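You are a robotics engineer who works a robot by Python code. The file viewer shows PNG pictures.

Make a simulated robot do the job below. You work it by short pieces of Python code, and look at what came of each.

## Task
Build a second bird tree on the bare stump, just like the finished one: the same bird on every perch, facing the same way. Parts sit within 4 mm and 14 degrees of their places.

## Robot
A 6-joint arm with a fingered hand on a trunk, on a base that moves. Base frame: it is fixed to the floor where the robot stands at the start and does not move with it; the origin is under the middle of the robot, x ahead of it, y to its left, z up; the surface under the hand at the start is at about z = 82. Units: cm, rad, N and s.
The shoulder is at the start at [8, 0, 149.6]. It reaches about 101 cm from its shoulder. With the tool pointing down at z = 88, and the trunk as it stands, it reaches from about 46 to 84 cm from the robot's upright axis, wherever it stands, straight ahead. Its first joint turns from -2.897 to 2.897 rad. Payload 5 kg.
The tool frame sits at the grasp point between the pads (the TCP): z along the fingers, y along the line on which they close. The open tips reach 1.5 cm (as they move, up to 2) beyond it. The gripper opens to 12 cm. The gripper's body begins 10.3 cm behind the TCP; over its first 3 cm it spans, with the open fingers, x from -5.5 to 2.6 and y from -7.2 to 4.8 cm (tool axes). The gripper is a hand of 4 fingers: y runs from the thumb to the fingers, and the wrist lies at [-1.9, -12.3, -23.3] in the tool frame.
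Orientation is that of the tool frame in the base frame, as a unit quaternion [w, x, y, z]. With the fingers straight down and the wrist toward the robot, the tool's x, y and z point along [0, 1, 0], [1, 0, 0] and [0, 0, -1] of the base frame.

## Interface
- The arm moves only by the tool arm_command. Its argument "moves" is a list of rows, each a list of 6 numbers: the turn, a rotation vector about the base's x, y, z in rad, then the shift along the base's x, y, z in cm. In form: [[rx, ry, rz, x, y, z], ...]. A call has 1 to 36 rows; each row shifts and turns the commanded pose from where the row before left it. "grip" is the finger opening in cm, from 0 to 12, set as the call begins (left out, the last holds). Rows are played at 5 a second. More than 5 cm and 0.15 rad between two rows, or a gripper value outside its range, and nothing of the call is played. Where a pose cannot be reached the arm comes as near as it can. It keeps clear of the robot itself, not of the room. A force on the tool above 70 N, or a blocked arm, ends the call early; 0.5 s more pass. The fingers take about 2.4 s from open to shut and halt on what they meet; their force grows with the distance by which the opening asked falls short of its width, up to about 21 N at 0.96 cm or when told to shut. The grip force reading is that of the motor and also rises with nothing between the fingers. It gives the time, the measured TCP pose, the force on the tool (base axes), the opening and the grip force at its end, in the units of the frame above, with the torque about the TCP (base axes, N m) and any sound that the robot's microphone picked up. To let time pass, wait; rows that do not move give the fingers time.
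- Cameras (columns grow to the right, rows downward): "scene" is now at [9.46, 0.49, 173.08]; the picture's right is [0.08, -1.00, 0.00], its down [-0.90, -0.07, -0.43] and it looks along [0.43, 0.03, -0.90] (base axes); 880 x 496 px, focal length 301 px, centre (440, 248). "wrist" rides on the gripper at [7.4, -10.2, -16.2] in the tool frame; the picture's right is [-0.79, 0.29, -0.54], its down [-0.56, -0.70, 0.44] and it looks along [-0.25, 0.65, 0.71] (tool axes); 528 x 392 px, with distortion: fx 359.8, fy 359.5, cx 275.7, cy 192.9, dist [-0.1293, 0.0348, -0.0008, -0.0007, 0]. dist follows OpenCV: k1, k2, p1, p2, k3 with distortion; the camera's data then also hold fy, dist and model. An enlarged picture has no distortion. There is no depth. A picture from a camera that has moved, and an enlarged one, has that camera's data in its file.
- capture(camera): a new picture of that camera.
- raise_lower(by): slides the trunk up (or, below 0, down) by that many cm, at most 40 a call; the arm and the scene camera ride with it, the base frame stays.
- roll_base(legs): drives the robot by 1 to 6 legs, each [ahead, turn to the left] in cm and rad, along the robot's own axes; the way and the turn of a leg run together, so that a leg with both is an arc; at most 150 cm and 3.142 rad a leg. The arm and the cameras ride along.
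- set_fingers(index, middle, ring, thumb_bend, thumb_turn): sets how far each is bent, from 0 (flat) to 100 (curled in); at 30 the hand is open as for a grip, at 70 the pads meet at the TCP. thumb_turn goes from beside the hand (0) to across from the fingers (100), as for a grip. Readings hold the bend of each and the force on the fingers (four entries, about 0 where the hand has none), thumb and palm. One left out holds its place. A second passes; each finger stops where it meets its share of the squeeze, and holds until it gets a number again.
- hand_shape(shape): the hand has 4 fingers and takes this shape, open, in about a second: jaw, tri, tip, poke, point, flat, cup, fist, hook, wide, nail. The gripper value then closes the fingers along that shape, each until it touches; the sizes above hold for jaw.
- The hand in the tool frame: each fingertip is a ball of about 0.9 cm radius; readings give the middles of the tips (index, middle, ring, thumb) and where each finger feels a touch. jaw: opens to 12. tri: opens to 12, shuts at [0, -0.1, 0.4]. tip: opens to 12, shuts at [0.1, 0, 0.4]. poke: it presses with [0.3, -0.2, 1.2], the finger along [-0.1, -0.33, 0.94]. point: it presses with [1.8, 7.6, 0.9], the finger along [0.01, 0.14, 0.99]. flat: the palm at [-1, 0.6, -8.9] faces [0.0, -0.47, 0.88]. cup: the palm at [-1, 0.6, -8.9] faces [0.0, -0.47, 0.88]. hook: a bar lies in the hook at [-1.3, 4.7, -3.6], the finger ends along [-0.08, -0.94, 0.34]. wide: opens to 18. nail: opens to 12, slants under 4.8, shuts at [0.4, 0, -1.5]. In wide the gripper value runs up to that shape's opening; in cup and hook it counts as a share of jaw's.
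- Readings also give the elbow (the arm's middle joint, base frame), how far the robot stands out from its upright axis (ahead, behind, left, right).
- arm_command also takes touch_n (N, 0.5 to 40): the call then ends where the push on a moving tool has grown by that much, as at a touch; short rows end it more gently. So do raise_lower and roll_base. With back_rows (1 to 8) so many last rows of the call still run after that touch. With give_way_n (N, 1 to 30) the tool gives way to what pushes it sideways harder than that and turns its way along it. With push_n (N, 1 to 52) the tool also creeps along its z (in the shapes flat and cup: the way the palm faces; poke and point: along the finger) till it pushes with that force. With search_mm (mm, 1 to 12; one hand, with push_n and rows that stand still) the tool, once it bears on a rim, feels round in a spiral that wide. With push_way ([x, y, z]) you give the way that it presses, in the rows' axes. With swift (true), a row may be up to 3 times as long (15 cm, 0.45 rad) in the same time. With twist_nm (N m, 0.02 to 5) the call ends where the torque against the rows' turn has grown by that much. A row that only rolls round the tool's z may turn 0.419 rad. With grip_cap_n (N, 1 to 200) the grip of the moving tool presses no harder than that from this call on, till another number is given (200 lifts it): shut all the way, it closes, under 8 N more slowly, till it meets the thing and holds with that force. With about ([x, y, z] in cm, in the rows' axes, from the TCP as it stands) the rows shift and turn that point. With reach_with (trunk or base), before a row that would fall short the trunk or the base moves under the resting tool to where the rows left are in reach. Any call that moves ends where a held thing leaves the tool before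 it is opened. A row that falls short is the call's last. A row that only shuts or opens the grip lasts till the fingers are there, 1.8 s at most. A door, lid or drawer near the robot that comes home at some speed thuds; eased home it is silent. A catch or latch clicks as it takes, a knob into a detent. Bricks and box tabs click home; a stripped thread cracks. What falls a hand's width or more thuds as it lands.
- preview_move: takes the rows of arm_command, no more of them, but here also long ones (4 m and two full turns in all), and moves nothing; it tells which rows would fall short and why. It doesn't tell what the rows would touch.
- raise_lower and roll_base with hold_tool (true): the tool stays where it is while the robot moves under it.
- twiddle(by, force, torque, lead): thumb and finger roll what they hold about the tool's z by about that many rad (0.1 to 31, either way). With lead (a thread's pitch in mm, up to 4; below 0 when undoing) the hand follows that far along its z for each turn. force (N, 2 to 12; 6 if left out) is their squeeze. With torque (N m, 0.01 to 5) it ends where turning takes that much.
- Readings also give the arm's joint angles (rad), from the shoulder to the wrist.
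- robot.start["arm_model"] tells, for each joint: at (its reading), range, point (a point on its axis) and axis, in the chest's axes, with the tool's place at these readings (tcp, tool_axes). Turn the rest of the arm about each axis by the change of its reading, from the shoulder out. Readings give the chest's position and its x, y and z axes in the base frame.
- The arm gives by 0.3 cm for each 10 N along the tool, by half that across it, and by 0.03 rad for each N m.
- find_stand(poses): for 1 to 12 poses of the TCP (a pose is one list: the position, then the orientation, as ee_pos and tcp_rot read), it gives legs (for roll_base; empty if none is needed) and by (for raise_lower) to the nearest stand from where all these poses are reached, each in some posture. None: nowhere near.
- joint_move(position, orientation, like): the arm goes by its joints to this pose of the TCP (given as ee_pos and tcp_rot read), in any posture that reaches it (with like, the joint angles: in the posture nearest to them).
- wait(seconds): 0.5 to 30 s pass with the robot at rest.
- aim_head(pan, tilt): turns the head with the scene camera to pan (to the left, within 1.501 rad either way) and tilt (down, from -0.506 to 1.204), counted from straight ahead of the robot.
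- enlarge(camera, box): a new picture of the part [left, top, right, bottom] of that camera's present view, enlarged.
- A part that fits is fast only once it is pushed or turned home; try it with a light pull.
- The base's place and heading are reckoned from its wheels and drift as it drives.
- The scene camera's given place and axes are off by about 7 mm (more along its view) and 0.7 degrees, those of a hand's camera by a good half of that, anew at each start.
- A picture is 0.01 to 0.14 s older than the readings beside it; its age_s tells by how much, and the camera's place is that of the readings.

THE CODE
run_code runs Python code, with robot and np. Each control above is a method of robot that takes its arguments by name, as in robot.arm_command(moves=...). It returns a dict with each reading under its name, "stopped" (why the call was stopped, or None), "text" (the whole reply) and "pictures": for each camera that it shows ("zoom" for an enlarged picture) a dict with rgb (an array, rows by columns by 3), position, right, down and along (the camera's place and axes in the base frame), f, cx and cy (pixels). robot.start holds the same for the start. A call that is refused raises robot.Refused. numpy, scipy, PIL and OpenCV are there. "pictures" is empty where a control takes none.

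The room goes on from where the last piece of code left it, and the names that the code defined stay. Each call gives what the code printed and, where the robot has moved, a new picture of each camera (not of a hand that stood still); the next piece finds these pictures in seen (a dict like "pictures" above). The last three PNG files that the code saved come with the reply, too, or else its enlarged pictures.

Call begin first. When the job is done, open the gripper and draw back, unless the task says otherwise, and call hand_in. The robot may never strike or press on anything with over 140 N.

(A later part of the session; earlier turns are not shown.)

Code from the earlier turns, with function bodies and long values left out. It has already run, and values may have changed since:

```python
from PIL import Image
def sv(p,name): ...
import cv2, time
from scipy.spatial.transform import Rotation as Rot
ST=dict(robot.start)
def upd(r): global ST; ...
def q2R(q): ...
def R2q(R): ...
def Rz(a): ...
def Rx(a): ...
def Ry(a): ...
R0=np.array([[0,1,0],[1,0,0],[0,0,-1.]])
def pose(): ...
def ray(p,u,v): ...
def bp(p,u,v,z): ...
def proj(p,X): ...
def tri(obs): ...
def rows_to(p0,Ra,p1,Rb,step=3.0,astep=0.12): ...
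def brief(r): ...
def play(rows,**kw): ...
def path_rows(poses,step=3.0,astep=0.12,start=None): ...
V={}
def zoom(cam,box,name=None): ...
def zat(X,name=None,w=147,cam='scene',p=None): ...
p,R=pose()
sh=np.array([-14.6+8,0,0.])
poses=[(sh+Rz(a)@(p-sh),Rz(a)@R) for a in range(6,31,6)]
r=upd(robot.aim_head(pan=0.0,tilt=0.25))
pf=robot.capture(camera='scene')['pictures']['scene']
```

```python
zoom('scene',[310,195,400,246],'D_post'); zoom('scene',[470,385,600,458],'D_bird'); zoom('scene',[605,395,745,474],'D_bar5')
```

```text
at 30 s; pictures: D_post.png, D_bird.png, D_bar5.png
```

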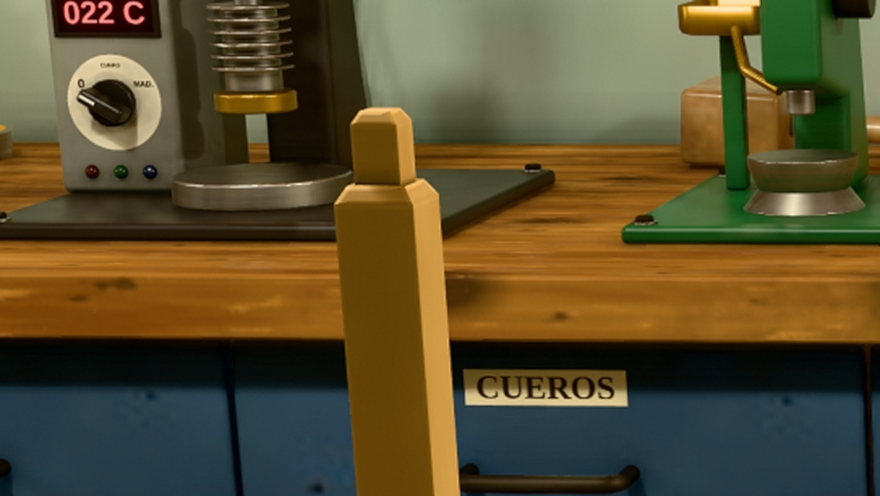

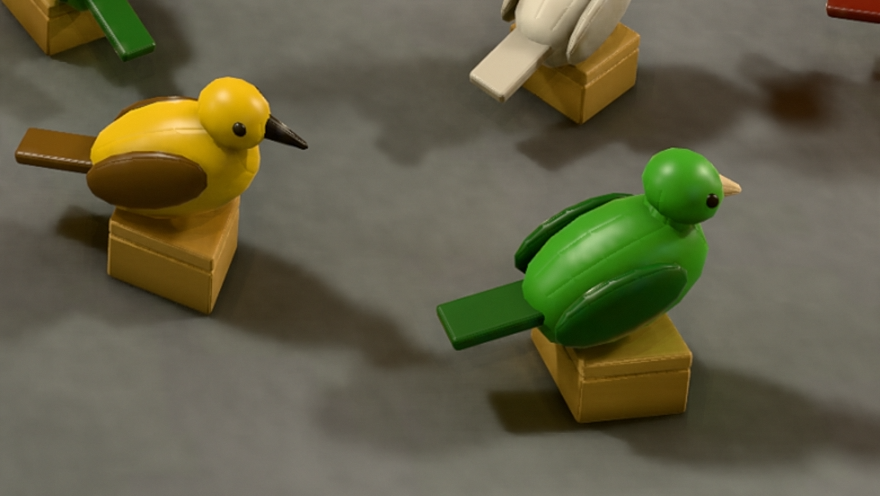

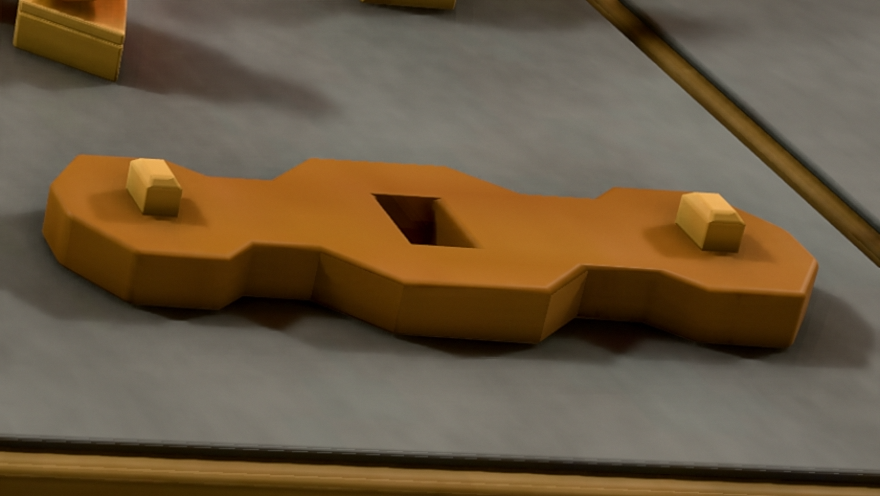

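```python
T=lambda *a: print(*tri([(V[n],u,v) for n,u,v in a]))
print('post tip');T(('A_bars',295,425),('B_stump',455,32),('C_bars',271,162))
print('bar holes')
T(('A_bars',397,112),('C_bars',397,146));T(('A_bars',339,183),('C_bars',341,201));T(('A_bars',339,291),('C_bars',338,282));T(('A_bars',385,378),('C_bars',383,349),('B_stump',520,50),('D_stump',542,265))
print('pegs')
T(('A_bars',195,82),('C_bars',208,131));T(('A_bars',600,125),('C_bars',586,145))
T(('A_bars',190,161),('C_bars',198,188));T(('A_bars',486,190),('C_bars',481,195))
T(('A_bars',215,272),('C_bars',216,269));T(('A_bars',461,295),('C_bars',457,276))
T(('A_bars',196,353),('C_bars',192,336));T(('A_bars',572,389),('C_bars',571,344))
print('bar5');T(('B_birds',614,362),('D_birds',665,358));T(('B_birds',520,351),('D_birds',555,339));T(('B_birds',712,366),('D_birds',779,353))
print('spacers');T(('A_bars',113,254),('C_bars',115,253),('D_stump',396,218));T(('A_bars',547,285),('C_bars',542,256),('D_stump',636,220));T(('A_bars',702,182),('C_bars',685,173));T(('A_bars',694,355),('C_bars',689,303),('D_stump',718,238));T(('B_stump',210,284),('C_stump',214,331),('D_stump',238,366))
print('post base');T(('B_stump',508,276),('C_stump',517,322),('D_stump',501,358))
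print('model heads')
for nm,a in dict(g1=[(222,339),(227,364),(249,358),(254,359)],w1=[(598,254),(606,255),(579,276),(578,308)],r2=[(497,407),(524,404),(524,370),(550,327)],w3=[(305,227),(298,232),(313,218),(309,200)],y3=[(600,179),(594,174),(569,185),(553,200)],b4=[(532,264),(532,246),(529,209),(526,155)],y5=[(397,120),(375,112),(382,91),(365,68)],r5=[(612,77),(580,64),(561,62),(527,63)],k=[(549,44),(511,32),(501,17),(466,6)]).items():
    print(nm,end=' ');T(*[(n,*uv) for n,uv in zip(['A_tree','B_tree','C_tree','D_tree'],a)])
print('g4');T(('A_tree',428,52),('B_tree',400,61),('C_tree',397,88))
print('b2');T(('A_tree',367,123),('B_tree',353,140),('C_tree',352,185))
```

```text
post tip
[ 41.97  13.18 111.07] [0.098, 0.102, 0.081]
bar holes
[79.16 15.61 82.95] [0.039, 0.039]
[73.78 18.59 82.66] [0.051, 0.051]
[65.97 17.6  82.84] [0.075, 0.075]
[60.09 14.15 83.07] [0.104, 0.074, 0.118, 0.041]
pegs
[80.13 28.32 83.44] [0.038, 0.038]
[78.85  2.99 83.29] [0.052, 0.052]
[74.19 27.7  83.39] [0.063, 0.063]
[73.28  9.52 83.59] [0.054, 0.054]
[66.21 24.86 83.67] [0.063, 0.063]
[65.85 10.36 83.46] [0.103, 0.103]
[60.85 25.19 83.36] [0.07, 0.07]
[59.96  3.39 83.64] [0.065, 0.065]
bar5
[ 30.73 -30.82  83.01] [0.209, 0.209]
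[ 31.03 -25.12  83.92] [0.238, 0.238]
[ 30.24 -36.2   83.81] [0.224, 0.224]
spacers
[65.83 30.49 85.39] [0.11, 0.088, 0.072]
[65.75  5.29 85.24] [0.098, 0.059, 0.077]
[73.87 -3.39 84.93] [0.032, 0.032]
[61.84 -3.26 85.11] [0.177, 0.026, 0.189]
[40.81 31.43 85.58] [0.043, 0.053, 0.056]
post base
[41.19 13.07 85.98] [0.116, 0.094, 0.059]
model heads
g1 [ 64.35 -12.71  90.96] [0.13, 0.178, 0.073, 0.198]
w1 [ 73.09 -39.19  91.9 ] [0.129, 0.109, 0.02, 0.212]
r2 [ 57.48 -29.56  95.66] [0.053, 0.223, 0.061, 0.268]
w3 [ 65.86 -16.18 101.9 ] [0.082, 0.157, 0.016, 0.151]
y3 [ 72.28 -35.86 100.56] [0.061, 0.234, 0.03, 0.194]
b4 [ 61.16 -28.51 105.72] [0.076, 0.197, 0.058, 0.217]
y5 [ 66.99 -19.62 110.69] [0.035, 0.14, 0.063, 0.112]
r5 [ 71.17 -32.28 110.7 ] [0.091, 0.13, 0.028, 0.154]
k [ 69.39 -26.96 114.64] [0.129, 0.185, 0.056, 0.193]
g4
[ 77.29 -23.53 105.66] [0.108, 0.136, 0.031]
b2
[ 80.63 -22.43  95.43] [0.023, 0.06, 0.042]
at 30 s; pictures: none, as the robot has not moved
```

```python
AM=robot.start['arm_model']
A_at=np.array(AM['at']);A_rng=np.array(AM['range']);A_pt=np.array(AM['point']);A_ax=np.array(AM['axis']);A_tcp=np.array(AM['tcp']);A_R=np.array(AM['tool_axes']).T
JI=[0,1,3,4,5,6]
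def rotm(a,t):
    a=a/np.linalg.norm(a);K=np.array([[0,-a[2],a[1]],[a[2],0,-a[0]],[-a[1],a[0],0]]);return np.eye(3)+np.sin(t)*K+(1-np.cos(t))*K@K
def fk(q):
    R=np.eye(3);t=np.zeros(3);P=[];Ax=[]
    for i in JI:
        P.append(R@A_pt[i]+t);Ax.append(R@A_ax[i])
        Ri=rotm(A_ax[i],q[i]-A_at[i]); t=t+R@(A_pt[i]-Ri@A_pt[i]); R=R@Ri
    return R@A_tcp+t,R@A_R,np.array(P),np.array(Ax)
def chest(st=None):
    st=st or ST
    return np.array(st['chest position']),np.array(st['chest axes']).T
def ik(p,R,q0,ch,it=60):
    c,C=ch; p=C.T@(np.array(p)-c); R=C.T@R; q=np.array(q0,float)
    for k in range(it):
        t,Rt,P,Ax=fk(q)
        e=np.r_[(p-t)/30,Rot.from_matrix(R@Rt.T).as_rotvec()]
        if np.linalg.norm(e)<1e-4: break
        J=np.vstack([np.cross(Ax,t-P).T/30,Ax.T])
        dq=np.linalg.solve(J.T@J+1e-4*np.eye(6),J.T@e); dq*=min(1,0.4/np.abs(dq).max())
        q[JI]+=dq; q=np.clip(q,A_rng[:,0],A_rng[:,1])
    return q,np.linalg.norm(e)
t,Rt,P,Ax=fk(np.array(ST['joint angles'])); c,C=chest(); print(C@t+c,ST['ee_pos'],C@P[2]+c,ST['elbow'])
r=upd(robot.raise_lower(by=35)); r=upd(robot.raise_lower(by=36)); brief(r); print(r['chest position'],r['trunk travel left (down, up)'])
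r=upd(robot.aim_head(pan=0.0,tilt=0.95))
ch=(np.array([-14.6,0,155.6]),np.eye(3))
def yawrange(p,ch,Rt=np.eye(3)):
    res=[]
    q0,e=ik(p,R0@Rt,A_at,ch)
    if e>2e-3: return None
    for s in (-1,1):
        q=q0;a=0
        while abs(a)<250:
            q1,e=ik(p,Rz(a+s*5)@R0@Rt,q,ch)
            if e>2e-3: break
            q=q1;a+=s*5
        res.append(a)
    return res,q0
for p in [(41.5,13,85),(41.5,13,92),(41.5,13,102),(41.5,13,114),(30,-10,85),(45,-30,85),(60,14,83),(66,14,83),(74,14,83)]:
    print(p,yawrange(p,ch))
```

```text
[-10.2   63.24  59.37] [-10.32, 63.19, 59.34] [-6.95 29.46 56.37] [-7.08, 29.43, 56.29]
t 39.6 pos [-10.23, 63.29, 130.42] rv [-0.09  0.09 96.07] F [-0.6, -0.6, 0.3] open 11.96 gf 0.0 stop None
[-14.84, 0.02, 155.35] [-83.5, 0.5]
(41.5, 13, 85) ([-120, 130], array([-0.3 ,  0.  ,  0.  ,  1.49, -0.23, -0.88,  0.39]))
(41.5, 13, 92) ([-150, 185], array([-0.3 , -0.01,  0.  ,  1.71, -0.2 , -1.08,  0.34]))
(41.5, 13, 102) ([-75, 115], array([-0.3 ,  0.02,  0.  ,  1.97, -0.18, -1.37,  0.28]))
(41.5, 13, 114) ([-45, 80], array([-0.3 ,  0.17,  0.  ,  2.18, -0.18, -1.73,  0.21]))
(30, -10, 85) ([-165, 155], array([ 0.46, -0.25,  0.  ,  1.73,  0.34, -0.91, -0.59]))
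(45, -30, 85) ([-115, 35], array([ 0.68,  0.37,  0.  ,  1.  ,  0.5 , -0.9 , -0.9 ]))
(60, 14, 83) ([-15, 20], array([-0.22,  0.62,  0.  ,  0.49, -0.28, -0.5 ,  0.42]))
(66, 14, 83) None
(74, 14, 83) None
at 41 s; pictures: scene, wrist
```

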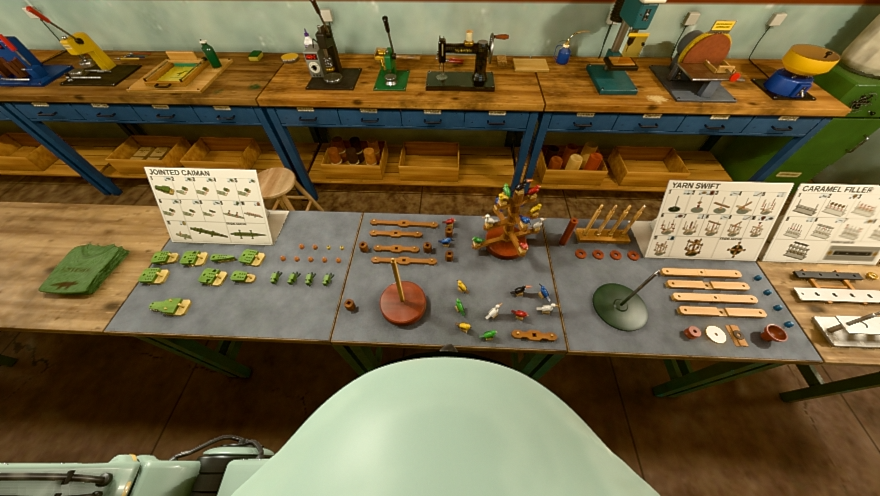

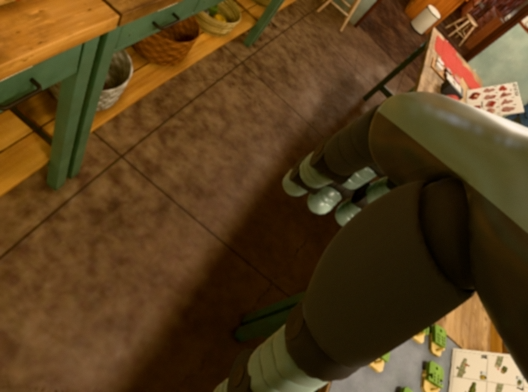

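```python
zat([70,12,82],'E_bars',w=147); zat([42,13,94],'E_stump',w=190); zat([38,-22,84],'E_birds',w=170)
p,R=pose(); sh=np.array([-14.8+8,0,0.])
poses=[(sh+Rz(-a)@(p-sh),Rz(-a)@R) for a in range(6,109,6)]
r=play(path_rows(poses,step=4.5)); brief(r)
def goto(p1,R1=None,step=3.0,astep=0.12,**kw):
    p,R=pose()
    if R1 is None: R1=R
    return play(rows_to(p,R,p1,R1,step,astep),**kw)
r=goto([45,-12,115],Rz(45)@R0); brief(r)
for shp in ['tri','nail','tip']:
    r=upd(robot.hand_shape(shape=shp)); print(shp,r['bend'],r['fingertips'],r['opening'])
    for g in (4,2):
        r=upd(robot.arm_command(moves=[[0]*6]*8,grip=g)); print('  ',g,r['bend'],r['fingertips'],r['opening'])
    sv(r['pictures']['wrist'],shp+'.png')
```

```text
t 48.8 pos [54.42, -16.11, 130.41] rv [ -0.08   0.08 -11.93] F [0.2, -0.9, -0.6] open 11.96 gf 0.1 stop None
t 51.1 pos [44.87, -12.06, 115.03] rv [ 0.33 -0.17 45.23] F [0.8, 0.0, 0.1] open 11.96 gf 0.1 stop None
tri [31.0, 30.0, 94.0, 30.0, 97.0] [[1.1, 6.75, 0.42], [-1.05, 6.87, 0.57], [-3.28, -0.9, -6.32], [0.03, -7.11, 0.24]] 11.84
   4 [56.0, 57.0, 95.0, 56.0, 100.0] [[1.12, 2.91, 0.49], [-1.13, 2.93, 0.39], [-3.3, -0.76, -6.61], [0.04, -2.97, 0.28]] 4.01
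   2 [63.0, 63.0, 95.0, 64.0, 100.0] [[1.11, 1.83, 0.49], [-1.11, 1.93, 0.42], [-3.29, -0.78, -6.39], [0.05, -2.09, 0.38]] 1.83
Traceback (most recent call last):
  File "code12", line 15, in <module>
    sv(r['pictures']['wrist'],shp+'.png')
       ~~~~~~~~~~~~~^^^^^^^^^
KeyError: 'wrist'
at 58 s; pictures: scene, wrist, E_bars.png, E_stump.png, E_birds.png
```

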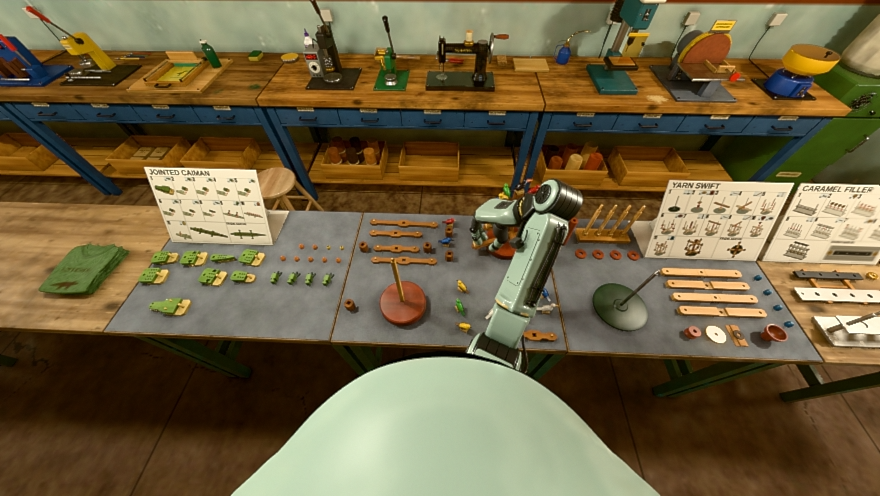

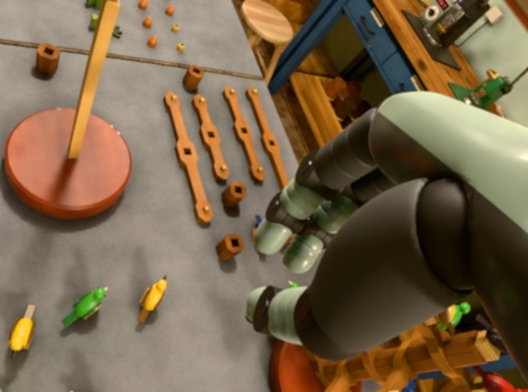

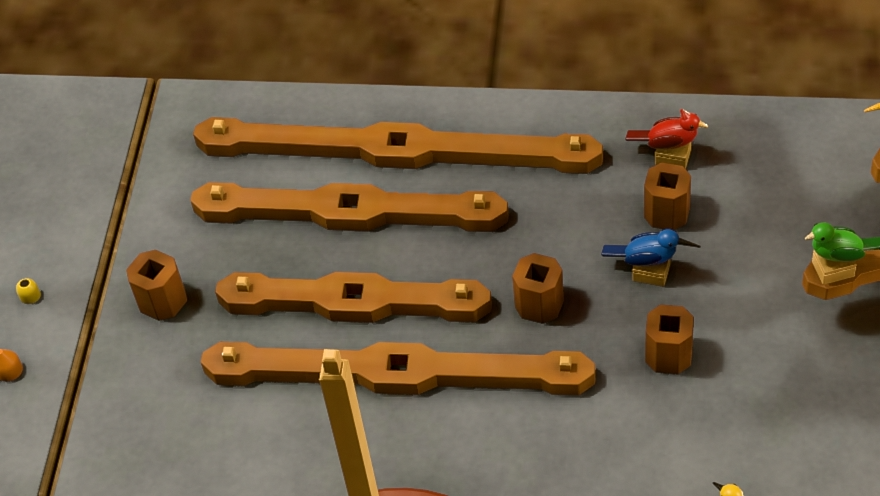

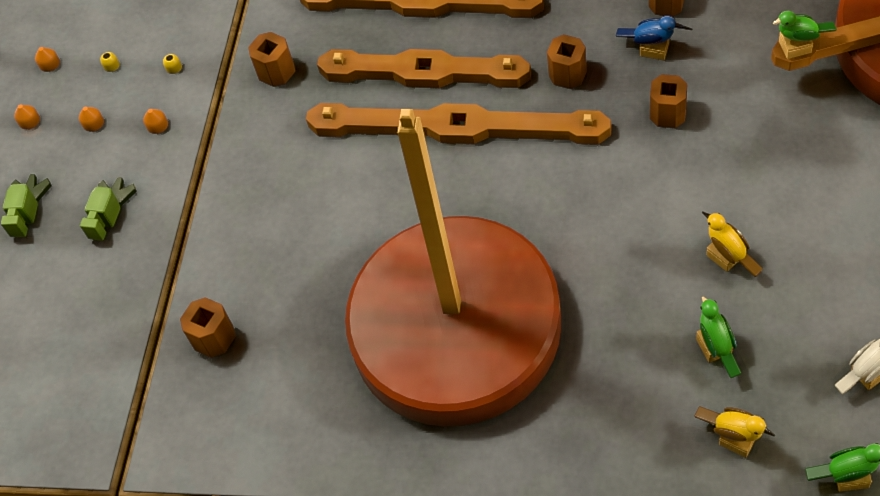

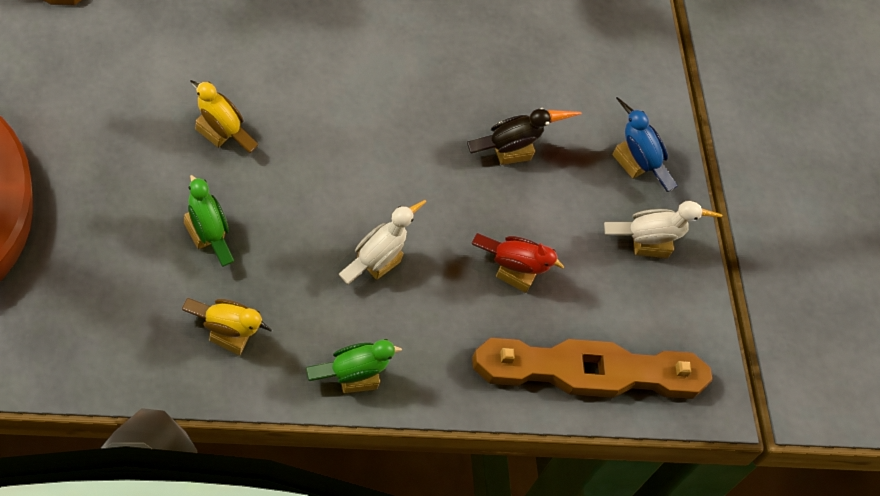

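```python
def cap(cam='wrist',name=None):
    p=robot.capture(camera=cam)['pictures'][cam]; p['st']=ST
    if name: V[name]=p; sv(p,name+'.png')
    return p
for shp in ['nail','tip']:
    r=upd(robot.hand_shape(shape=shp)); print(shp,r['bend'],r['fingertips'],r['opening'])
    for g in (5,3.3,2):
        r=upd(robot.arm_command(moves=[[0]*6]*8,grip=g)); print('  ',g,r['bend'],r['fingertips'],r['opening'],r['ee_pos'])
    cap('wrist',shp)
pf=cap('scene'); zat(np.array(ST['ee_pos'])+[0,0,8],'h',w=147,p=pf)
p=V['tip']; print({k:(np.array(v).tolist() if k not in('rgb','st') else None) for k,v in p.items()})
```

```text
nail [32.0, 91.0, 95.0, 33.0, 97.0] [[0.06, 6.78, 0.26], [-1.22, -0.51, -5.17], [-3.29, -0.78, -6.39], [-0.01, -6.92, 0.18]] 10.78
   5 [61.0, 93.0, 95.0, 42.0, 100.0] [[0.22, 3.42, -1.33], [-1.16, -0.42, -5.5], [-3.29, -0.78, -6.39], [0.22, -3.41, -1.5]] 4.98 [44.9, -12.08, 115.02]
   3.3 [70.0, 93.0, 95.0, 48.0, 100.0] [[0.35, 2.56, -1.4], [-1.26, -0.36, -5.69], [-3.29, -0.78, -6.39], [0.27, -2.64, -1.54]] 3.26 [44.9, -12.08, 115.02]
   2 [72.0, 93.0, 95.0, 48.0, 100.0] [[0.41, 1.87, -1.59], [-1.21, -0.38, -5.52], [-3.32, -0.79, -6.62], [0.33, -2.06, -1.51]] 2.08 [44.9, -12.08, 115.02]
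tip [32.0, 93.0, 95.0, 33.0, 97.0] [[-0.04, 6.67, 0.31], [-1.21, -0.38, -5.52], [-3.32, -0.79, -6.62], [0.09, -6.84, 0.32]] 10.86
   5 [53.0, 93.0, 95.0, 53.0, 100.0] [[0.0, 3.4, 0.48], [-1.19, -0.42, -5.59], [-3.31, -0.78, -6.51], [-0.06, -3.53, 0.29]] 5.11 [44.9, -12.08, 115.02]
   3.3 [58.0, 93.0, 95.0, 58.0, 100.0] [[0.04, 2.56, 0.41], [-1.11, -0.55, -5.61], [-3.29, -0.77, -6.64], [-0.01, -2.62, 0.33]] 3.25 [44.9, -12.08, 115.02]
   2 [63.0, 93.0, 95.0, 63.0, 100.0] [[0.07, 1.73, 0.55], [-1.07, -0.34, -5.6], [-3.29, -0.77, -6.64], [-0.01, -1.98, 0.23]] 2.26 [44.9, -12.08, 115.02]
{'position': [32.61, -14.02, 131.09], 'right': [0.7618, -0.355, 0.5418], 'down': [-0.0972, -0.8896, -0.4463], 'along': [0.6405, 0.2873, -0.7122], 'f': 359.8, 'cx': 275.7, 'cy': 192.9, 'fy': 359.5, 'dist': [-0.1293, 0.0348, -0.0008, -0.0007, 0.0], 'model': 'radial', 'age_s': 0.043, 'rgb': None, 'st': None}
at 76 s; pictures: scene, wrist, nail.png, tip.png, h.png
```

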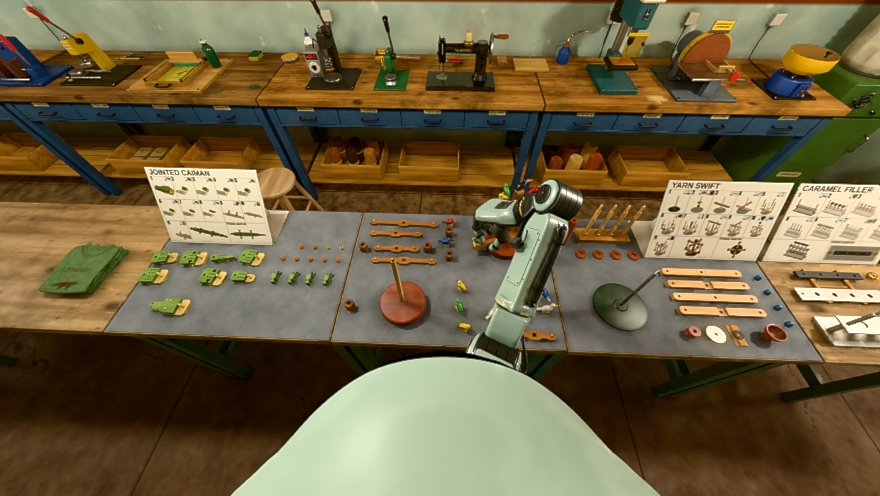

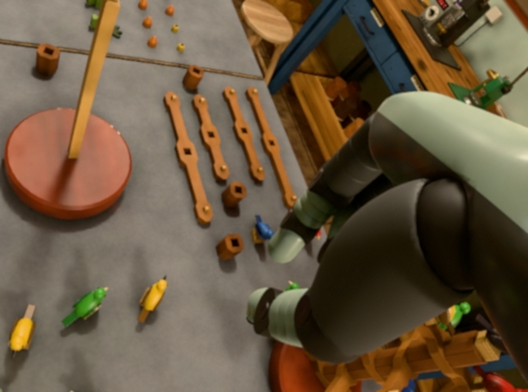

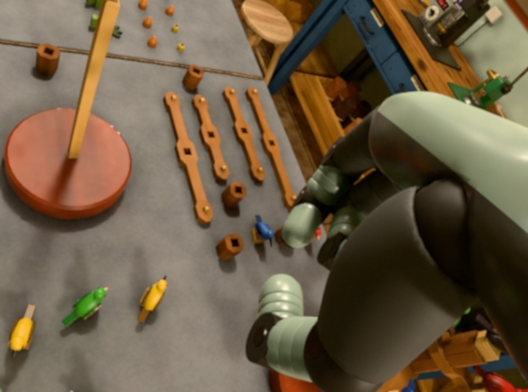

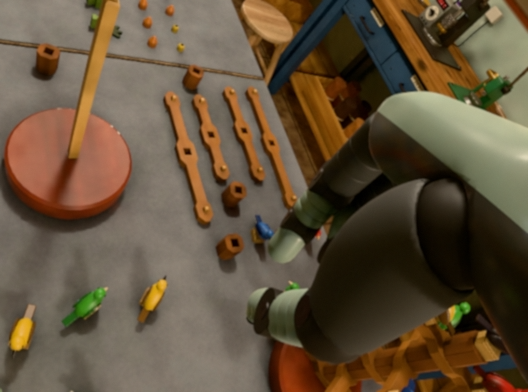

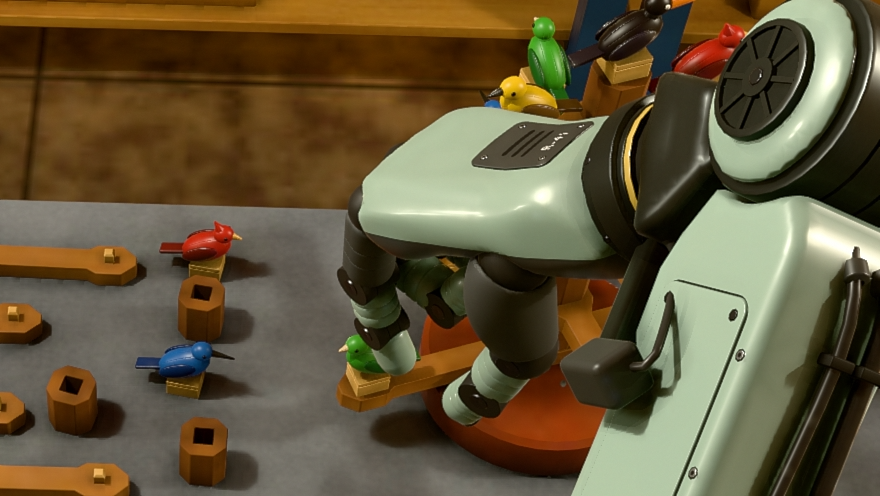

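```python
POST=np.array([41.5,13.1]); TREE=np.array([68.9,-26.0])
def lin(a,b,n,r0,r1=None):
    r1=r0 if r1 is None else r1
    return [np.r_[np.array(a,float)+(np.array(b,float)-a)*s,r0+(r1-r0)*s] for s in np.linspace(0,1,n)]
def hand_sph(op=4):
    h=op/2+0.9
    S=lin([-1.9,-12.3,-23.3],[-1.7,-4,-14],5,4.5,4.3)+lin([-1.7,-4,-14],[-1.6,1.5,-12],4,4.3,4.3)+[np.array([7.4,-10.5,-17,2.8])]
    S+=lin([0.8,4,-9],[0.4,h+2.2,-4],4,1.4,1.2)+lin([0.4,h+2.2,-4],[0,h,0.4],5,1.2,0.9)
    S+=lin([0,-5,-10],[0,-h-2.8,-4.5],4,2.4,1.8)+lin([0,-h-2.8,-4.5],[0,-h,0.4],5,1.5,0.9)
    for x in(-1.3,-3.6): S+=lin([x,4,-9],[x,3,-4.8],3,1.3,1.2)+lin([x,3,-4.8],[x,-0.5,-5.5],3,1.2,1.0)
    return np.array(S)
def arm_sph(q,ch,op=4):
    t,Rt,P,Ax=fk(q); c,C=ch
    el=P[2]; w=P[4]; rear=w-Ax[3]*34
    A=np.array(lin(P[1],el,8,6.5)+lin(rear,w,10,6.0,5.5))
    H=hand_sph(op); H=np.c_[H[:,:3]@Rt.T+t,H[:,3]]
    for S in(A,H): S[:,:3]=S[:,:3]@C.T+c
    return A,H
def cyl_d(S,xy,rad,z1):
    dr=np.linalg.norm(S[:,:2]-xy,axis=1)-rad; dz=S[:,2]-z1
    return (np.where((dr>0)&(dz>0),np.hypot(dr,dz),np.maximum(dr,dz))-S[:,3]).min()
def clear(q,ch,op=4):
    A,H=arm_sph(q,ch,op); S=np.vstack([A,H])
    return dict(arm_post=cyl_d(A,POST,0.9,111.2),hand_post=cyl_d(H,POST,0.7,111.2),
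      tree=min(cyl_d(S,TREE,15.5,98),cyl_d(S,TREE,12.5,107),cyl_d(S,TREE,9,116)),
      arm_tab=min([s[2]-s[3]-88 for s in A if s[0]+s[3]>26]+[99]),
      other=min(cyl_d(S,np.array([42,-63]),3,112),cyl_d(S,np.array([76,-53]),3,100)))
def check(rows,op=4,ch=None,start=None,q=None):
    p,R=pose() if start is None else start; q=np.array(ST['joint angles']) if q is None else q; ch=ch or chest(); m={};emax=0
    for rw in rows:
        p=p+rw[3:]; R=Rot.from_rotvec(rw[:3]).as_matrix()@R
        q,e=ik(p,R,q,ch); emax=max(emax,e)
        for k,v in clear(q,ch,op).items(): m[k]=min(m.get(k,99),round(float(v),1))
    return m,emax,q
def preview(rows):
    out=[];
    if len(rows)>36:
        k=int(np.ceil(len(rows)/36)); rr=[]
        for i in range(0,len(rows),k):
            Rm=np.eye(3);d=np.zeros(3)
            for rw in rows[i:i+k]: Rm=Rot.from_rotvec(rw[:3]).as_matrix()@Rm; d+=rw[3:]
            rr.append(list(map(float,np.r_[Rot.from_matrix(Rm).as_rotvec(),d])))
        rows=rr
    return robot.preview_move(moves=rows)['text'].split('\n')[0]
def move(poses,step=3.0,astep=0.12,op=4,hp=1.0,dry=False,verbose=True,**kw):
    if isinstance(poses,tuple): poses=[poses]
    rows=path_rows(poses,step,astep); m,e,q=check(rows,op); pv=preview(rows)
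    ok=e<3e-3 and pv.startswith('every') and m['arm_post']>1.5 and m['hand_post']>hp and m['tree']>1.5 and m['arm_tab']>1 and m['other']>2
    if dry or not ok:
        print('PLAN',ok,m,round(e,4),q,pv[:300])
        if dry: return ok
        raise RuntimeError('plan not clear')
    r=play(rows,**kw)
    if verbose or r['stopped']: brief(r)
    return r
def Y(a,tilt=0,tx=0): return Rz(a)@R0@Ry(tilt)@Rx(tx)
print(Y(0,30)[:,2], clear(np.array(ST['joint angles']),chest()))
CP=[([46,-4,116],Y(45)),([44,-8,104],Y(30)),([52,-3,100],Y(60)),([54,-2,100],Y(85)),([54,-1,102],Y(20,0,15)),([54,0,119],Y(0,20)),([52,16,118],Y(-25)),([50,27,118],Y(-35,20)),([40,30,118],Y(-10,-15,10))]
p,R=pose();q=None
for cp in CP:
    rows=rows_to(p,R,*cp); m,e,q=check(rows,start=(p,R),q=q); print(m,round(e,4),q); p,R=np.array(cp[0],float),cp[1]
```

```text
[ 0.    0.5  -0.87] {'arm_post': np.float64(29.264929628986092), 'hand_post': np.float64(21.83154762155285), 'tree': np.float64(13.839174178829003), 'arm_tab': np.float64(30.337428320087398), 'other': np.float64(40.7071240091877)}
{'arm_post': 25.3, 'hand_post': 15.4, 'tree': 15.3, 'arm_tab': 30.3, 'other': 43.1} 0.0 [ 0.3   0.41  0.    1.89  0.6  -1.9  -0.77]
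{'arm_post': 25.6, 'hand_post': 15.4, 'tree': 12.7, 'arm_tab': 27.1, 'other': 41.8} 0.0 [ 0.37  0.2   0.    1.81  0.49 -1.57 -0.78]
{'arm_post': 20.4, 'hand_post': 14.9, 'tree': 10.5, 'arm_tab': 23.8, 'other': 40.9} 0.0 [ 0.26  0.48  0.    1.27  0.62 -1.56 -1.26]
{'arm_post': 20.1, 'hand_post': 14.1, 'tree': 6.2, 'arm_tab': 25.0, 'other': 41.6} 0.0 [ 0.23  0.71  0.    0.86  0.64 -1.66 -1.68]
{'arm_post': 15.2, 'hand_post': 10.9, 'tree': 7.4, 'arm_tab': 24.8, 'other': 42.7} 0.0 [ 0.09  0.5   0.    1.37  0.16 -1.52 -0.41]
{'arm_post': 16.8, 'hand_post': 13.4, 'tree': 11.2, 'arm_tab': 25.0, 'other': 49.1} 0.0 [ 0.2   0.46  0.    1.83  0.4  -1.67  0.09]
{'arm_post': 16.2, 'hand_post': 9.1, 'tree': 17.7, 'arm_tab': 28.6, 'other': 54.5} 0.0001 [-0.39  0.5   0.    1.8  -0.47 -1.8   0.6 ]
{'arm_post': 16.8, 'hand_post': 10.6, 'tree': 33.1, 'arm_tab': 29.4, 'other': 68.9} 0.0 [-0.56  0.43  0.    1.85 -0.47 -1.69  1.09]
{'arm_post': 19.4, 'hand_post': 13.7, 'tree': 40.9, 'arm_tab': 31.8, 'other': 71.9} 0.1044 [-0.73  0.58  0.    1.71 -0.61 -2.01  0.48]
at 76 s; pictures: none, as the robot has not moved
```

```python
TG=dict(h2=[60.1,14.15,83.2],h4=[66,17.6,83.2],h3=[73.8,18.6,83.2],h1=[79.2,15.6,83.2],sA=[65.8,30.5,85.4],sB=[65.8,5.3,85.4],sC=[73.9,-3.4,85.4],sD=[61.8,-3.3,85.4],sE=[40.8,31.4,85.4],tip=[41.7,13.15,111],foot=[41.3,13.1,86],h5=[30.7,-30.8,83.2])
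CAL=[]
def inview(p,X,cam):
    d=np.array(X)-p['position']
    if d@p['along']<0.7*np.linalg.norm(d) and cam=='wrist': return False
    if d@p['along']<5: return False
    u,v=proj(p,X)[0];H,W=p['rgb'].shape[:2]
    if not(12<u<W-12 and 12<v<H-12): return False
    if cam=='wrist' and v>90 and u>np.interp(v,[90,230,290,392],[370,270,235,235]): return False
    return True
def shoot(tag,cam='wrist',w=110):
    p=cap(cam); V[tag]=p; got=[]
    for k,X in TG.items():
        if inview(p,X,cam):
            z=zat(X,None,w,cam,p); z['st']=ST; CAL.append((tag,cam,k,z)); got.append(k)
    print(tag,got)
for i,cp in enumerate(CP[:8]):
    move(cp); upd(robot.wait(seconds=0.5)); shoot('w%d'%i)
def sheet(ims,name,cols=4,w=None):
    h0,w0=ims[0].shape[:2]; w=w or w0; h=int(h0*w/w0)
    ims=[cv2.resize(a,(w,h),interpolation=cv2.INTER_AREA) for a in ims]
    while len(ims)%cols: ims.append(np.zeros_like(ims[0]))
    Image.fromarray(np.vstack([np.hstack(ims[i:i+cols]) for i in range(0,len(ims),cols)])).save(name+'.png')
sheet([V['w%d'%i]['rgb'] for i in range(8)],'s1',4,330)
sheet([c[3]['rgb'] for c in CAL if c[0]=='w2'],'s2',3,440)
print(CAL[0][3]['rgb'].shape,CAL[0][3]['f'])
```

```text
t 77.1 pos [46.16, -3.96, 116.05] rv [ 0.    0.17 44.97] F [-0.3, -0.3, 0.5] open 2.26 gf 0.0 stop None
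w0 ['h2', 'h4', 'h3', 'h1', 'sA', 'sB', 'sE', 'tip', 'foot']
t 79.0 pos [43.87, -8.24, 103.82] rv [ 0.    0.16 30.16] F [-0.3, 1.0, 0.6] open 2.26 gf 0.0 stop None
w1 ['h2', 'h4', 'h3', 'h1', 'sA', 'sB', 'sD', 'foot']
t 80.9 pos [52.21, -2.87, 100.2] rv [ 0.17  0.   60.2 ] F [0.6, -0.4, -0.2] open 2.26 gf 0.0 stop None
w2 ['h2', 'h4', 'h3', 'sA', 'foot']
t 82.5 pos [53.95, -2.02, 99.8] rv [-0.18 -0.18 85.07] F [0.1, 1.0, 1.0] open 2.26 gf 0.2 stop None
w3 ['h2', 'sA', 'sE', 'foot']
t 85.5 pos [53.9, -0.93, 102.16] rv [-2.78 14.86 19.84] F [0.3, 1.1, 0.2] open 2.26 gf 0.0 stop None
w4 ['h2', 'h4', 'h3', 'h1', 'sB']
t 87.5 pos [54.02, -0.32, 118.92] rv [20.11 -0.08  0.08] F [-0.5, 0.5, 0.7] open 2.26 gf 0.1 stop None
w5 ['h2', 'h4', 'h3', 'h1', 'sA', 'sB']
t 89.8 pos [52.11, 16.19, 118.12] rv [ -0.25  -0.08 -25.16] F [-0.4, -0.6, -0.4] open 2.26 gf 0.2 stop None
w6 ['h2', 'h4', 'h3', 'h1', 'sA', 'sB', 'sC']
t 91.7 pos [50.09, 26.99, 117.98] rv [ 19.51  -5.79 -34.89] F [1.0, 1.2, -0.5] open 2.26 gf 0.1 stop None
w7 ['h4', 'h3', 'h1', 'sA']
(393, 528, 3) 1682.8
at 92 s; pictures: scene, wrist, s1.png, s2.png
```

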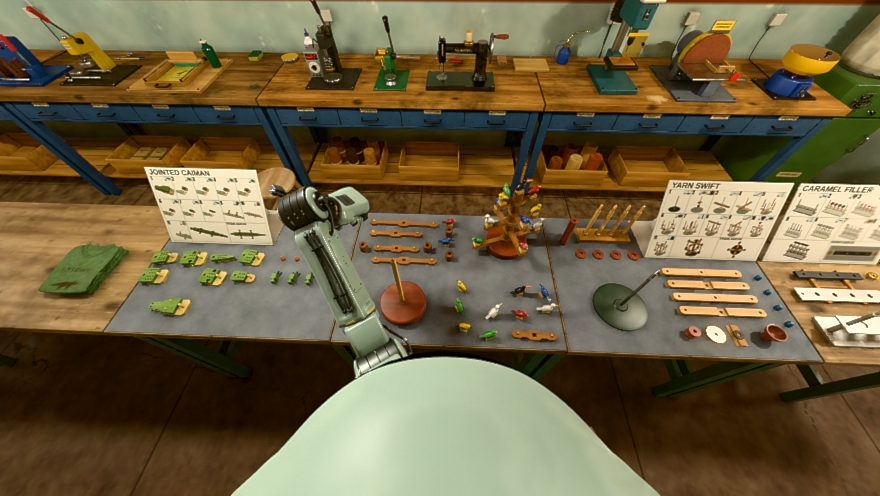

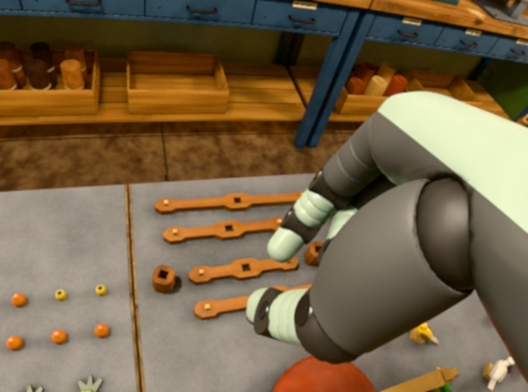

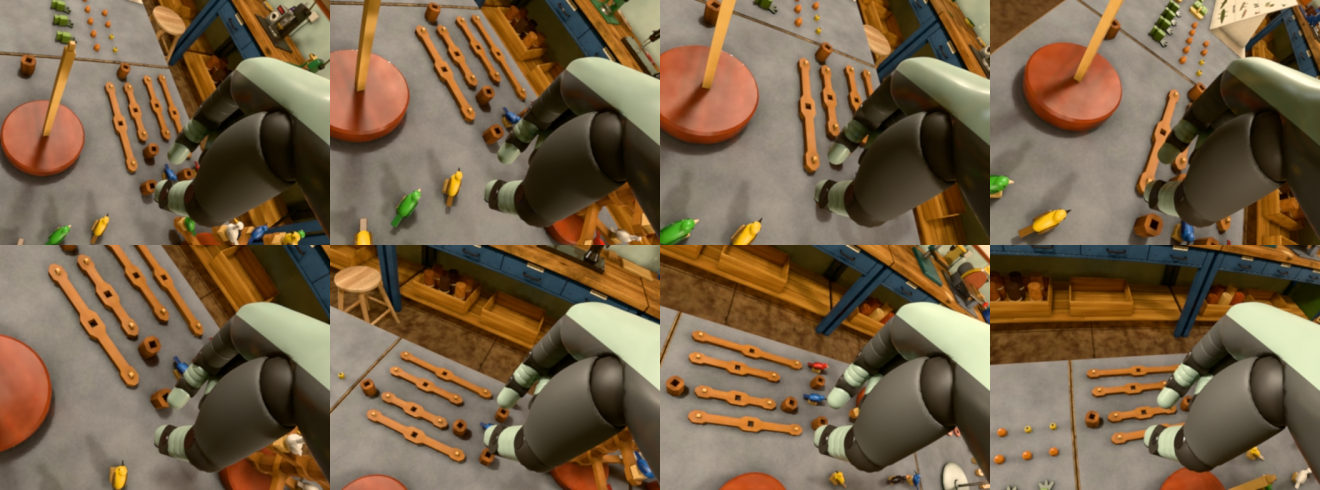

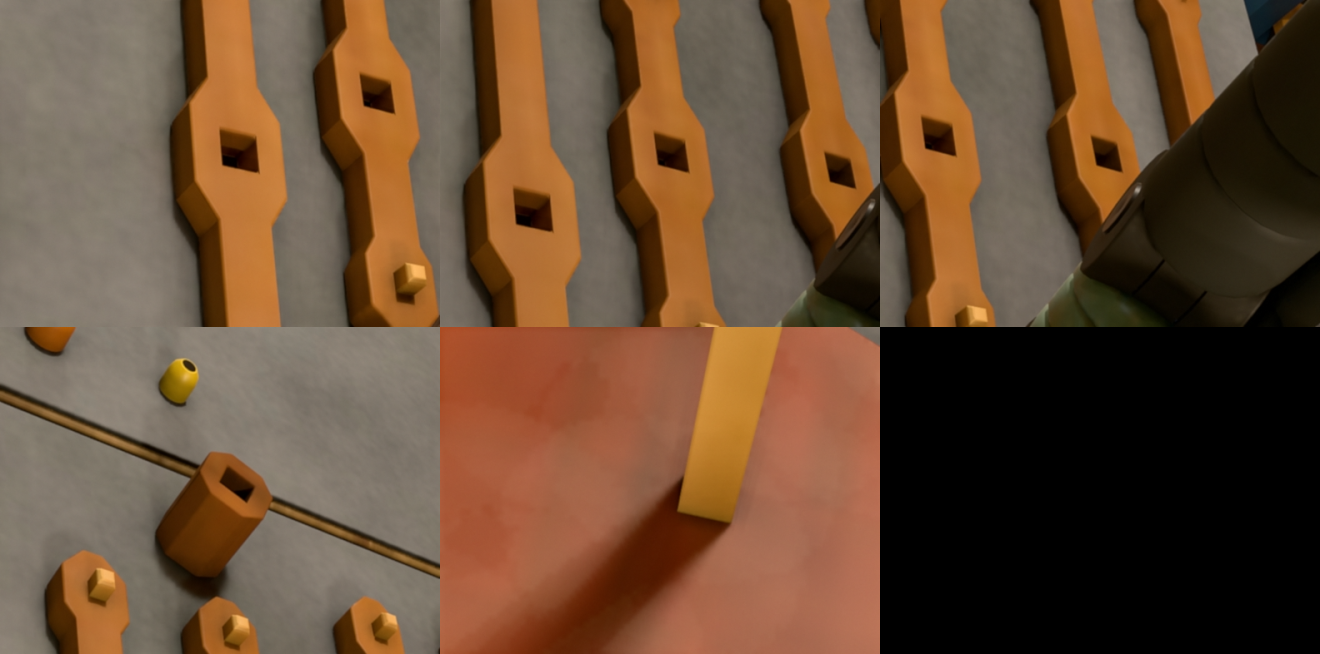

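```python
for i,(pa,ti) in enumerate([(0,0.95),(0.35,1.1),(-0.4,0.7),(0.3,0.6),(-0.3,1.15)]):
    upd(robot.aim_head(pan=pa,tilt=ti)); shoot('s%d'%i,'scene',w=147)
upd(robot.aim_head(pan=0,tilt=0.95))
from scipy.optimize import least_squares, minimize
from scipy import ndimage as ndi
def ortho(p,c,half,res=0.02,yaw=0):
    n=int(2*half/res); g=(np.arange(n)-(n-1)/2)*res
    a,b=np.meshgrid(-g,-g,indexing='ij')
    X=np.stack([a.ravel(),b.ravel(),0*a.ravel()],1)@Rz(yaw).T+c
    uv=proj(p,X).reshape(n,n,2).astype(np.float32)
    return cv2.remap(p['rgb'],uv[...,0],uv[...,1],cv2.INTER_CUBIC)
def samp(img,uv): return ndi.map_coordinates(img,[uv[:,1],uv[:,0]],order=1,mode='nearest')
def findhole(p,X,rng=1.6,h0=0.66):
    res=0.04; o=ortho(p,np.array(X,float),rng+1.6,res).astype(float); g=np.log(o[...,0]+10); n=len(g)
    best=None
    for yaw in range(-44,46,4):
        k=int(1.3/res); y,x=np.mgrid[-k:k+1,-k:k+1]*res; c,s=np.cos(np.radians(yaw)),np.sin(np.radians(yaw))
        d=np.maximum(abs(-y*c-x*s),abs(y*s-x*c)); i=(d<h0-0.06)*1.;ou=((d>h0+0.06)&(d<h0+0.35))*1.
        K=ou/ou.sum()-i/i.sum(); S=cv2.filter2D(g,-1,K)
        org=cv2.filter2D((o[...,0]-o[...,2])/(o.sum(2)+1),-1,ou/ou.sum()); S=S*(org>0.25)
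        m=int(1.6/res); S=S[m:-m,m:-m]; j=np.unravel_index(S.argmax(),S.shape)
        if best is None or S[j]>best[0]: best=(S[j],X[0]-(j[0]+m-(n-1)/2)*res,X[1]-(j[1]+m-(n-1)/2)*res,yaw)
    G=ndi.gaussian_filter(p['rgb'][...,0].astype(float),0.7); s=np.linspace(-0.75,0.75,13)
    def sc(a):
        tot=0
        for e in range(4):
            Rm=Rz(a[2]*30+90*e); 
            P=lambda off: np.c_[np.full(13,a[3]+off),s*a[3],0*s]@Rm.T+[a[0],a[1],X[2]]
            tot+=np.mean(samp(G,proj(p,P(0.04)))-samp(G,proj(p,P(-0.04))))
        return -tot
    x0=np.array([best[1],best[2],best[3]/30,h0])
    r=minimize(sc,x0,method='Nelder-Mead',options=dict(initial_simplex=np.vstack([x0,x0+np.eye(4)*0.04]),xatol=1e-3,fatol=1e-2))
    return np.array([r.x[0],r.x[1],X[2]]),r.x[2]*30,r.x[3],best[0],-r.fun
OBS=[];ims=[]
for tag,cam,k,z in CAL:
    if k in('tip','foot'): continue
    X,yw,h,s1,s2=findhole(z,TG[k]); OBS.append((tag,cam,k,z,proj(z,X)[0],s1,s2,yw,h))
for o in sorted(OBS,key=lambda o:o[2]): print(o[2],o[0],bp(o[3],*o[4],TG[o[2]][2])[:2],'yaw %.1f h %.3f s %.2f %.0f'%(o[7],o[8],o[5],o[6]))
```

```text
s0 ['h2', 'h4', 'h3', 'h1', 'sA', 'sB', 'sC', 'sD', 'sE', 'tip', 'foot', 'h5']
s1 ['h2', 'h4', 'h3', 'h1', 'sA', 'sB', 'sC', 'sD', 'sE', 'tip', 'foot', 'h5']
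s2 ['h2', 'h4', 'h3', 'h1', 'sA', 'sB', 'sC', 'sD', 'sE', 'tip', 'foot', 'h5']
s3 ['h2', 'h4', 'h3', 'h1', 'sA', 'sB', 'sC', 'sD', 'sE', 'tip', 'foot']
s4 ['h2', 'h4', 'h3', 'h1', 'sA', 'sB', 'sC', 'sD', 'sE', 'tip', 'foot', 'h5']
h1 w0 [79.53 15.98] yaw -3.0 h 0.643 s 1.16 227
h1 w1 [79.35 15.98] yaw -3.1 h 0.635 s 1.08 216
h1 w4 [79.73 16.28] yaw -3.1 h 0.648 s 1.11 260
h1 w5 [78.97 16.23] yaw -3.2 h 0.641 s 1.29 262
h1 w6 [79.04 16.37] yaw -3.4 h 0.645 s 1.17 288
h1 w7 [79.07 16.27] yaw -2.9 h 0.642 s 1.09 239
h1 s0 [78.78 15.48] yaw -2.3 h 0.640 s 1.21 192
h1 s1 [79.17 15.44] yaw -3.7 h 0.632 s 1.19 192
h1 s2 [78.54 15.64] yaw -4.3 h 0.635 s 1.21 209
h1 s3 [79.14 15.45] yaw -4.4 h 0.633 s 1.21 195
h1 s4 [78.37 15.65] yaw -4.1 h 0.633 s 1.19 205
h2 w0 [60.38 14.52] yaw -1.5 h 0.646 s 1.42 311
h2 w1 [60.28 14.53] yaw -1.5 h 0.642 s 1.20 306
h2 w2 [60.76 14.75] yaw -1.7 h 0.651 s 1.25 344
h2 w3 [60.77 14.65] yaw -1.8 h 0.650 s 1.17 364
h2 w4 [60.47 14.79] yaw -2.0 h 0.653 s 1.48 364
h2 w5 [59.89 14.75] yaw -2.0 h 0.644 s 1.53 345
h2 w6 [59.91 14.9 ] yaw -2.0 h 0.649 s 1.26 371
h2 s0 [59.89 14.09] yaw -1.5 h 0.627 s 1.43 225
h2 s1 [60.22 14.02] yaw -1.6 h 0.631 s 1.43 227
h2 s2 [59.69 14.28] yaw -1.9 h 0.636 s 1.46 257
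h2 s3 [60.2  14.08] yaw -2.1 h 0.634 s 1.48 247
h2 s4 [59.55 14.25] yaw -1.9 h 0.633 s 1.44 238
h3 w0 [73.86 18.93] yaw -2.4 h 0.642 s 1.38 250
h3 w1 [73.7  18.92] yaw -1.7 h 0.639 s 1.33 236
h3 w2 [74.38 19.19] yaw -2.1 h 0.645 s 1.32 261
h3 w4 [74.02 19.23] yaw -2.1 h 0.648 s 1.39 335
h3 w5 [73.32 19.16] yaw -2.4 h 0.641 s 1.53 280
h3 w6 [73.4  19.31] yaw -2.7 h 0.645 s 1.31 307
h3 w7 [73.42 19.2 ] yaw -2.5 h 0.644 s 1.20 274
h3 s0 [73.19 18.41] yaw -2.3 h 0.643 s 1.40 202
h3 s1 [73.56 18.37] yaw -2.3 h 0.635 s 1.40 206
h3 s2 [72.98 18.57] yaw -2.4 h 0.636 s 1.42 232
h3 s3 [73.54 18.39] yaw -2.7 h 0.637 s 1.41 215
h3 s4 [72.81 18.57] yaw -2.8 h 0.637 s 1.39 219
h4 w0 [66.11 17.95] yaw -2.5 h 0.644 s 1.40 297
h4 w1 [65.98 17.95] yaw -2.8 h 0.640 s 1.22 254
h4 w2 [66.54 18.2 ] yaw -1.9 h 0.648 s 1.23 283
h4 w4 [66.23 18.24] yaw -1.8 h 0.652 s 1.48 364
h4 w5 [65.6  18.18] yaw -2.1 h 0.646 s 1.54 325
h4 w6 [65.65 18.33] yaw -2.2 h 0.648 s 1.30 323
h4 w7 [65.68 18.2 ] yaw -2.0 h 0.646 s 1.16 299
h4 s0 [65.55 17.47] yaw -1.2 h 0.644 s 1.43 221
h4 s1 [65.89 17.41] yaw -1.9 h 0.635 s 1.41 219
h4 s2 [65.35 17.64] yaw -2.2 h 0.637 s 1.44 245
h4 s3 [65.87 17.45] yaw -2.5 h 0.635 s 1.43 232
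h4 s4 [65.18 17.63] yaw -2.4 h 0.635 s 1.41 231
h5 s0 [ 30.5  -30.94] yaw -4.7 h 0.639 s 1.68 267
h5 s1 [ 32.22 -29.15] yaw -43.6 h 0.709 s 0.00 1
h5 s2 [ 30.24 -30.65] yaw -4.2 h 0.636 s 1.69 278
h5 s4 [ 30.26 -30.77] yaw -4.1 h 0.637 s 1.66 245
sA w0 [66.25 31.08] yaw -26.8 h 0.646 s 1.41 221
sA w1 [66.09 31.04] yaw -27.1 h 0.644 s 1.22 213
sA w2 [66.71 31.41] yaw -26.9 h 0.653 s 1.18 211
sA w3 [66.7  31.26] yaw -28.1 h 0.651 s 1.10 231
sA w5 [65.73 31.26] yaw -26.7 h 0.645 s 1.43 280
sA w6 [65.85 31.45] yaw -27.4 h 0.652 s 1.54 325
sA w7 [65.84 31.3 ] yaw -27.4 h 0.652 s 1.47 300
sA s0 [65.68 30.4 ] yaw -27.3 h 0.634 s 1.44 186
sA s1 [66.   30.37] yaw -27.2 h 0.636 s 1.43 184
sA s2 [65.53 30.57] yaw -27.3 h 0.639 s 1.51 222
sA s3 [66.06 30.41] yaw -27.6 h 0.637 s 1.46 194
sA s4 [65.31 30.55] yaw -27.2 h 0.637 s 1.49 202
sB w0 [66.06  5.51] yaw -17.6 h 0.653 s 1.57 260
sB w1 [65.97  5.56] yaw -17.3 h 0.651 s 1.54 254
sB w4 [66.2   5.73] yaw -17.8 h 0.657 s 1.49 310
sB w5 [65.56  5.75] yaw -17.9 h 0.648 s 1.44 299
sB w6 [65.55  5.84] yaw -17.9 h 0.645 s 1.17 231
sB s0 [65.46  5.15] yaw -18.1 h 0.635 s 1.57 182
sB s1 [65.83  5.07] yaw -17.2 h 0.635 s 1.55 186
sB s2 [65.22  5.33] yaw -18.7 h 0.637 s 1.56 199
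sB s3 [65.77  5.12] yaw -17.9 h 0.635 s 1.57 202
sB s4 [65.11  5.32] yaw -17.0 h 0.634 s 1.55 198
sC w6 [73.42 -2.86] yaw -12.6 h 0.646 s 1.05 181
sC s0 [73.26 -3.49] yaw -12.5 h 0.630 s 1.38 156
sC s1 [73.67 -3.57] yaw -12.5 h 0.630 s 1.41 164
sC s2 [72.98 -3.3 ] yaw -11.9 h 0.632 s 1.40 168
sC s3 [73.55 -3.54] yaw -12.9 h 0.632 s 1.43 171
sC s4 [72.89 -3.28] yaw -13.9 h 0.635 s 1.39 165
sD w1 [61.93 -3.13] yaw -5.7 h 0.645 s 1.56 250
sD s0 [61.42 -3.42] yaw -6.0 h 0.625 s 1.80 185
sD s1 [61.79 -3.52] yaw -5.7 h 0.625 s 1.82 192
sD s2 [61.17 -3.23] yaw -6.2 h 0.631 s 1.74 197
sD s3 [61.7  -3.46] yaw -5.6 h 0.629 s 1.81 208
sD s4 [61.09 -3.24] yaw -5.6 h 0.626 s 1.77 187
sE w0 [41.03 32.06] yaw -23.7 h 0.655 s 1.09 250
sE w3 [41.4  32.14] yaw -23.3 h 0.647 s 0.91 156
sE s0 [39.97 30.4 ] yaw 8.6 h 0.651 s 0.55 25
sE s1 [40.78 31.19] yaw -51.3 h 0.799 s 0.37 49
sE s2 [42.34 33.11] yaw -46.7 h 0.670 s -0.00 -3
sE s3 [40.85 32.22] yaw 39.1 h 0.528 s 0.57 32
sE s4 [41.92 32.88] yaw 0.6 h 0.567 s 0.55 25
at 100 s; pictures: scene, wrist, 235_zoom.png, 236_zoom.png, 237_zoom.png
```

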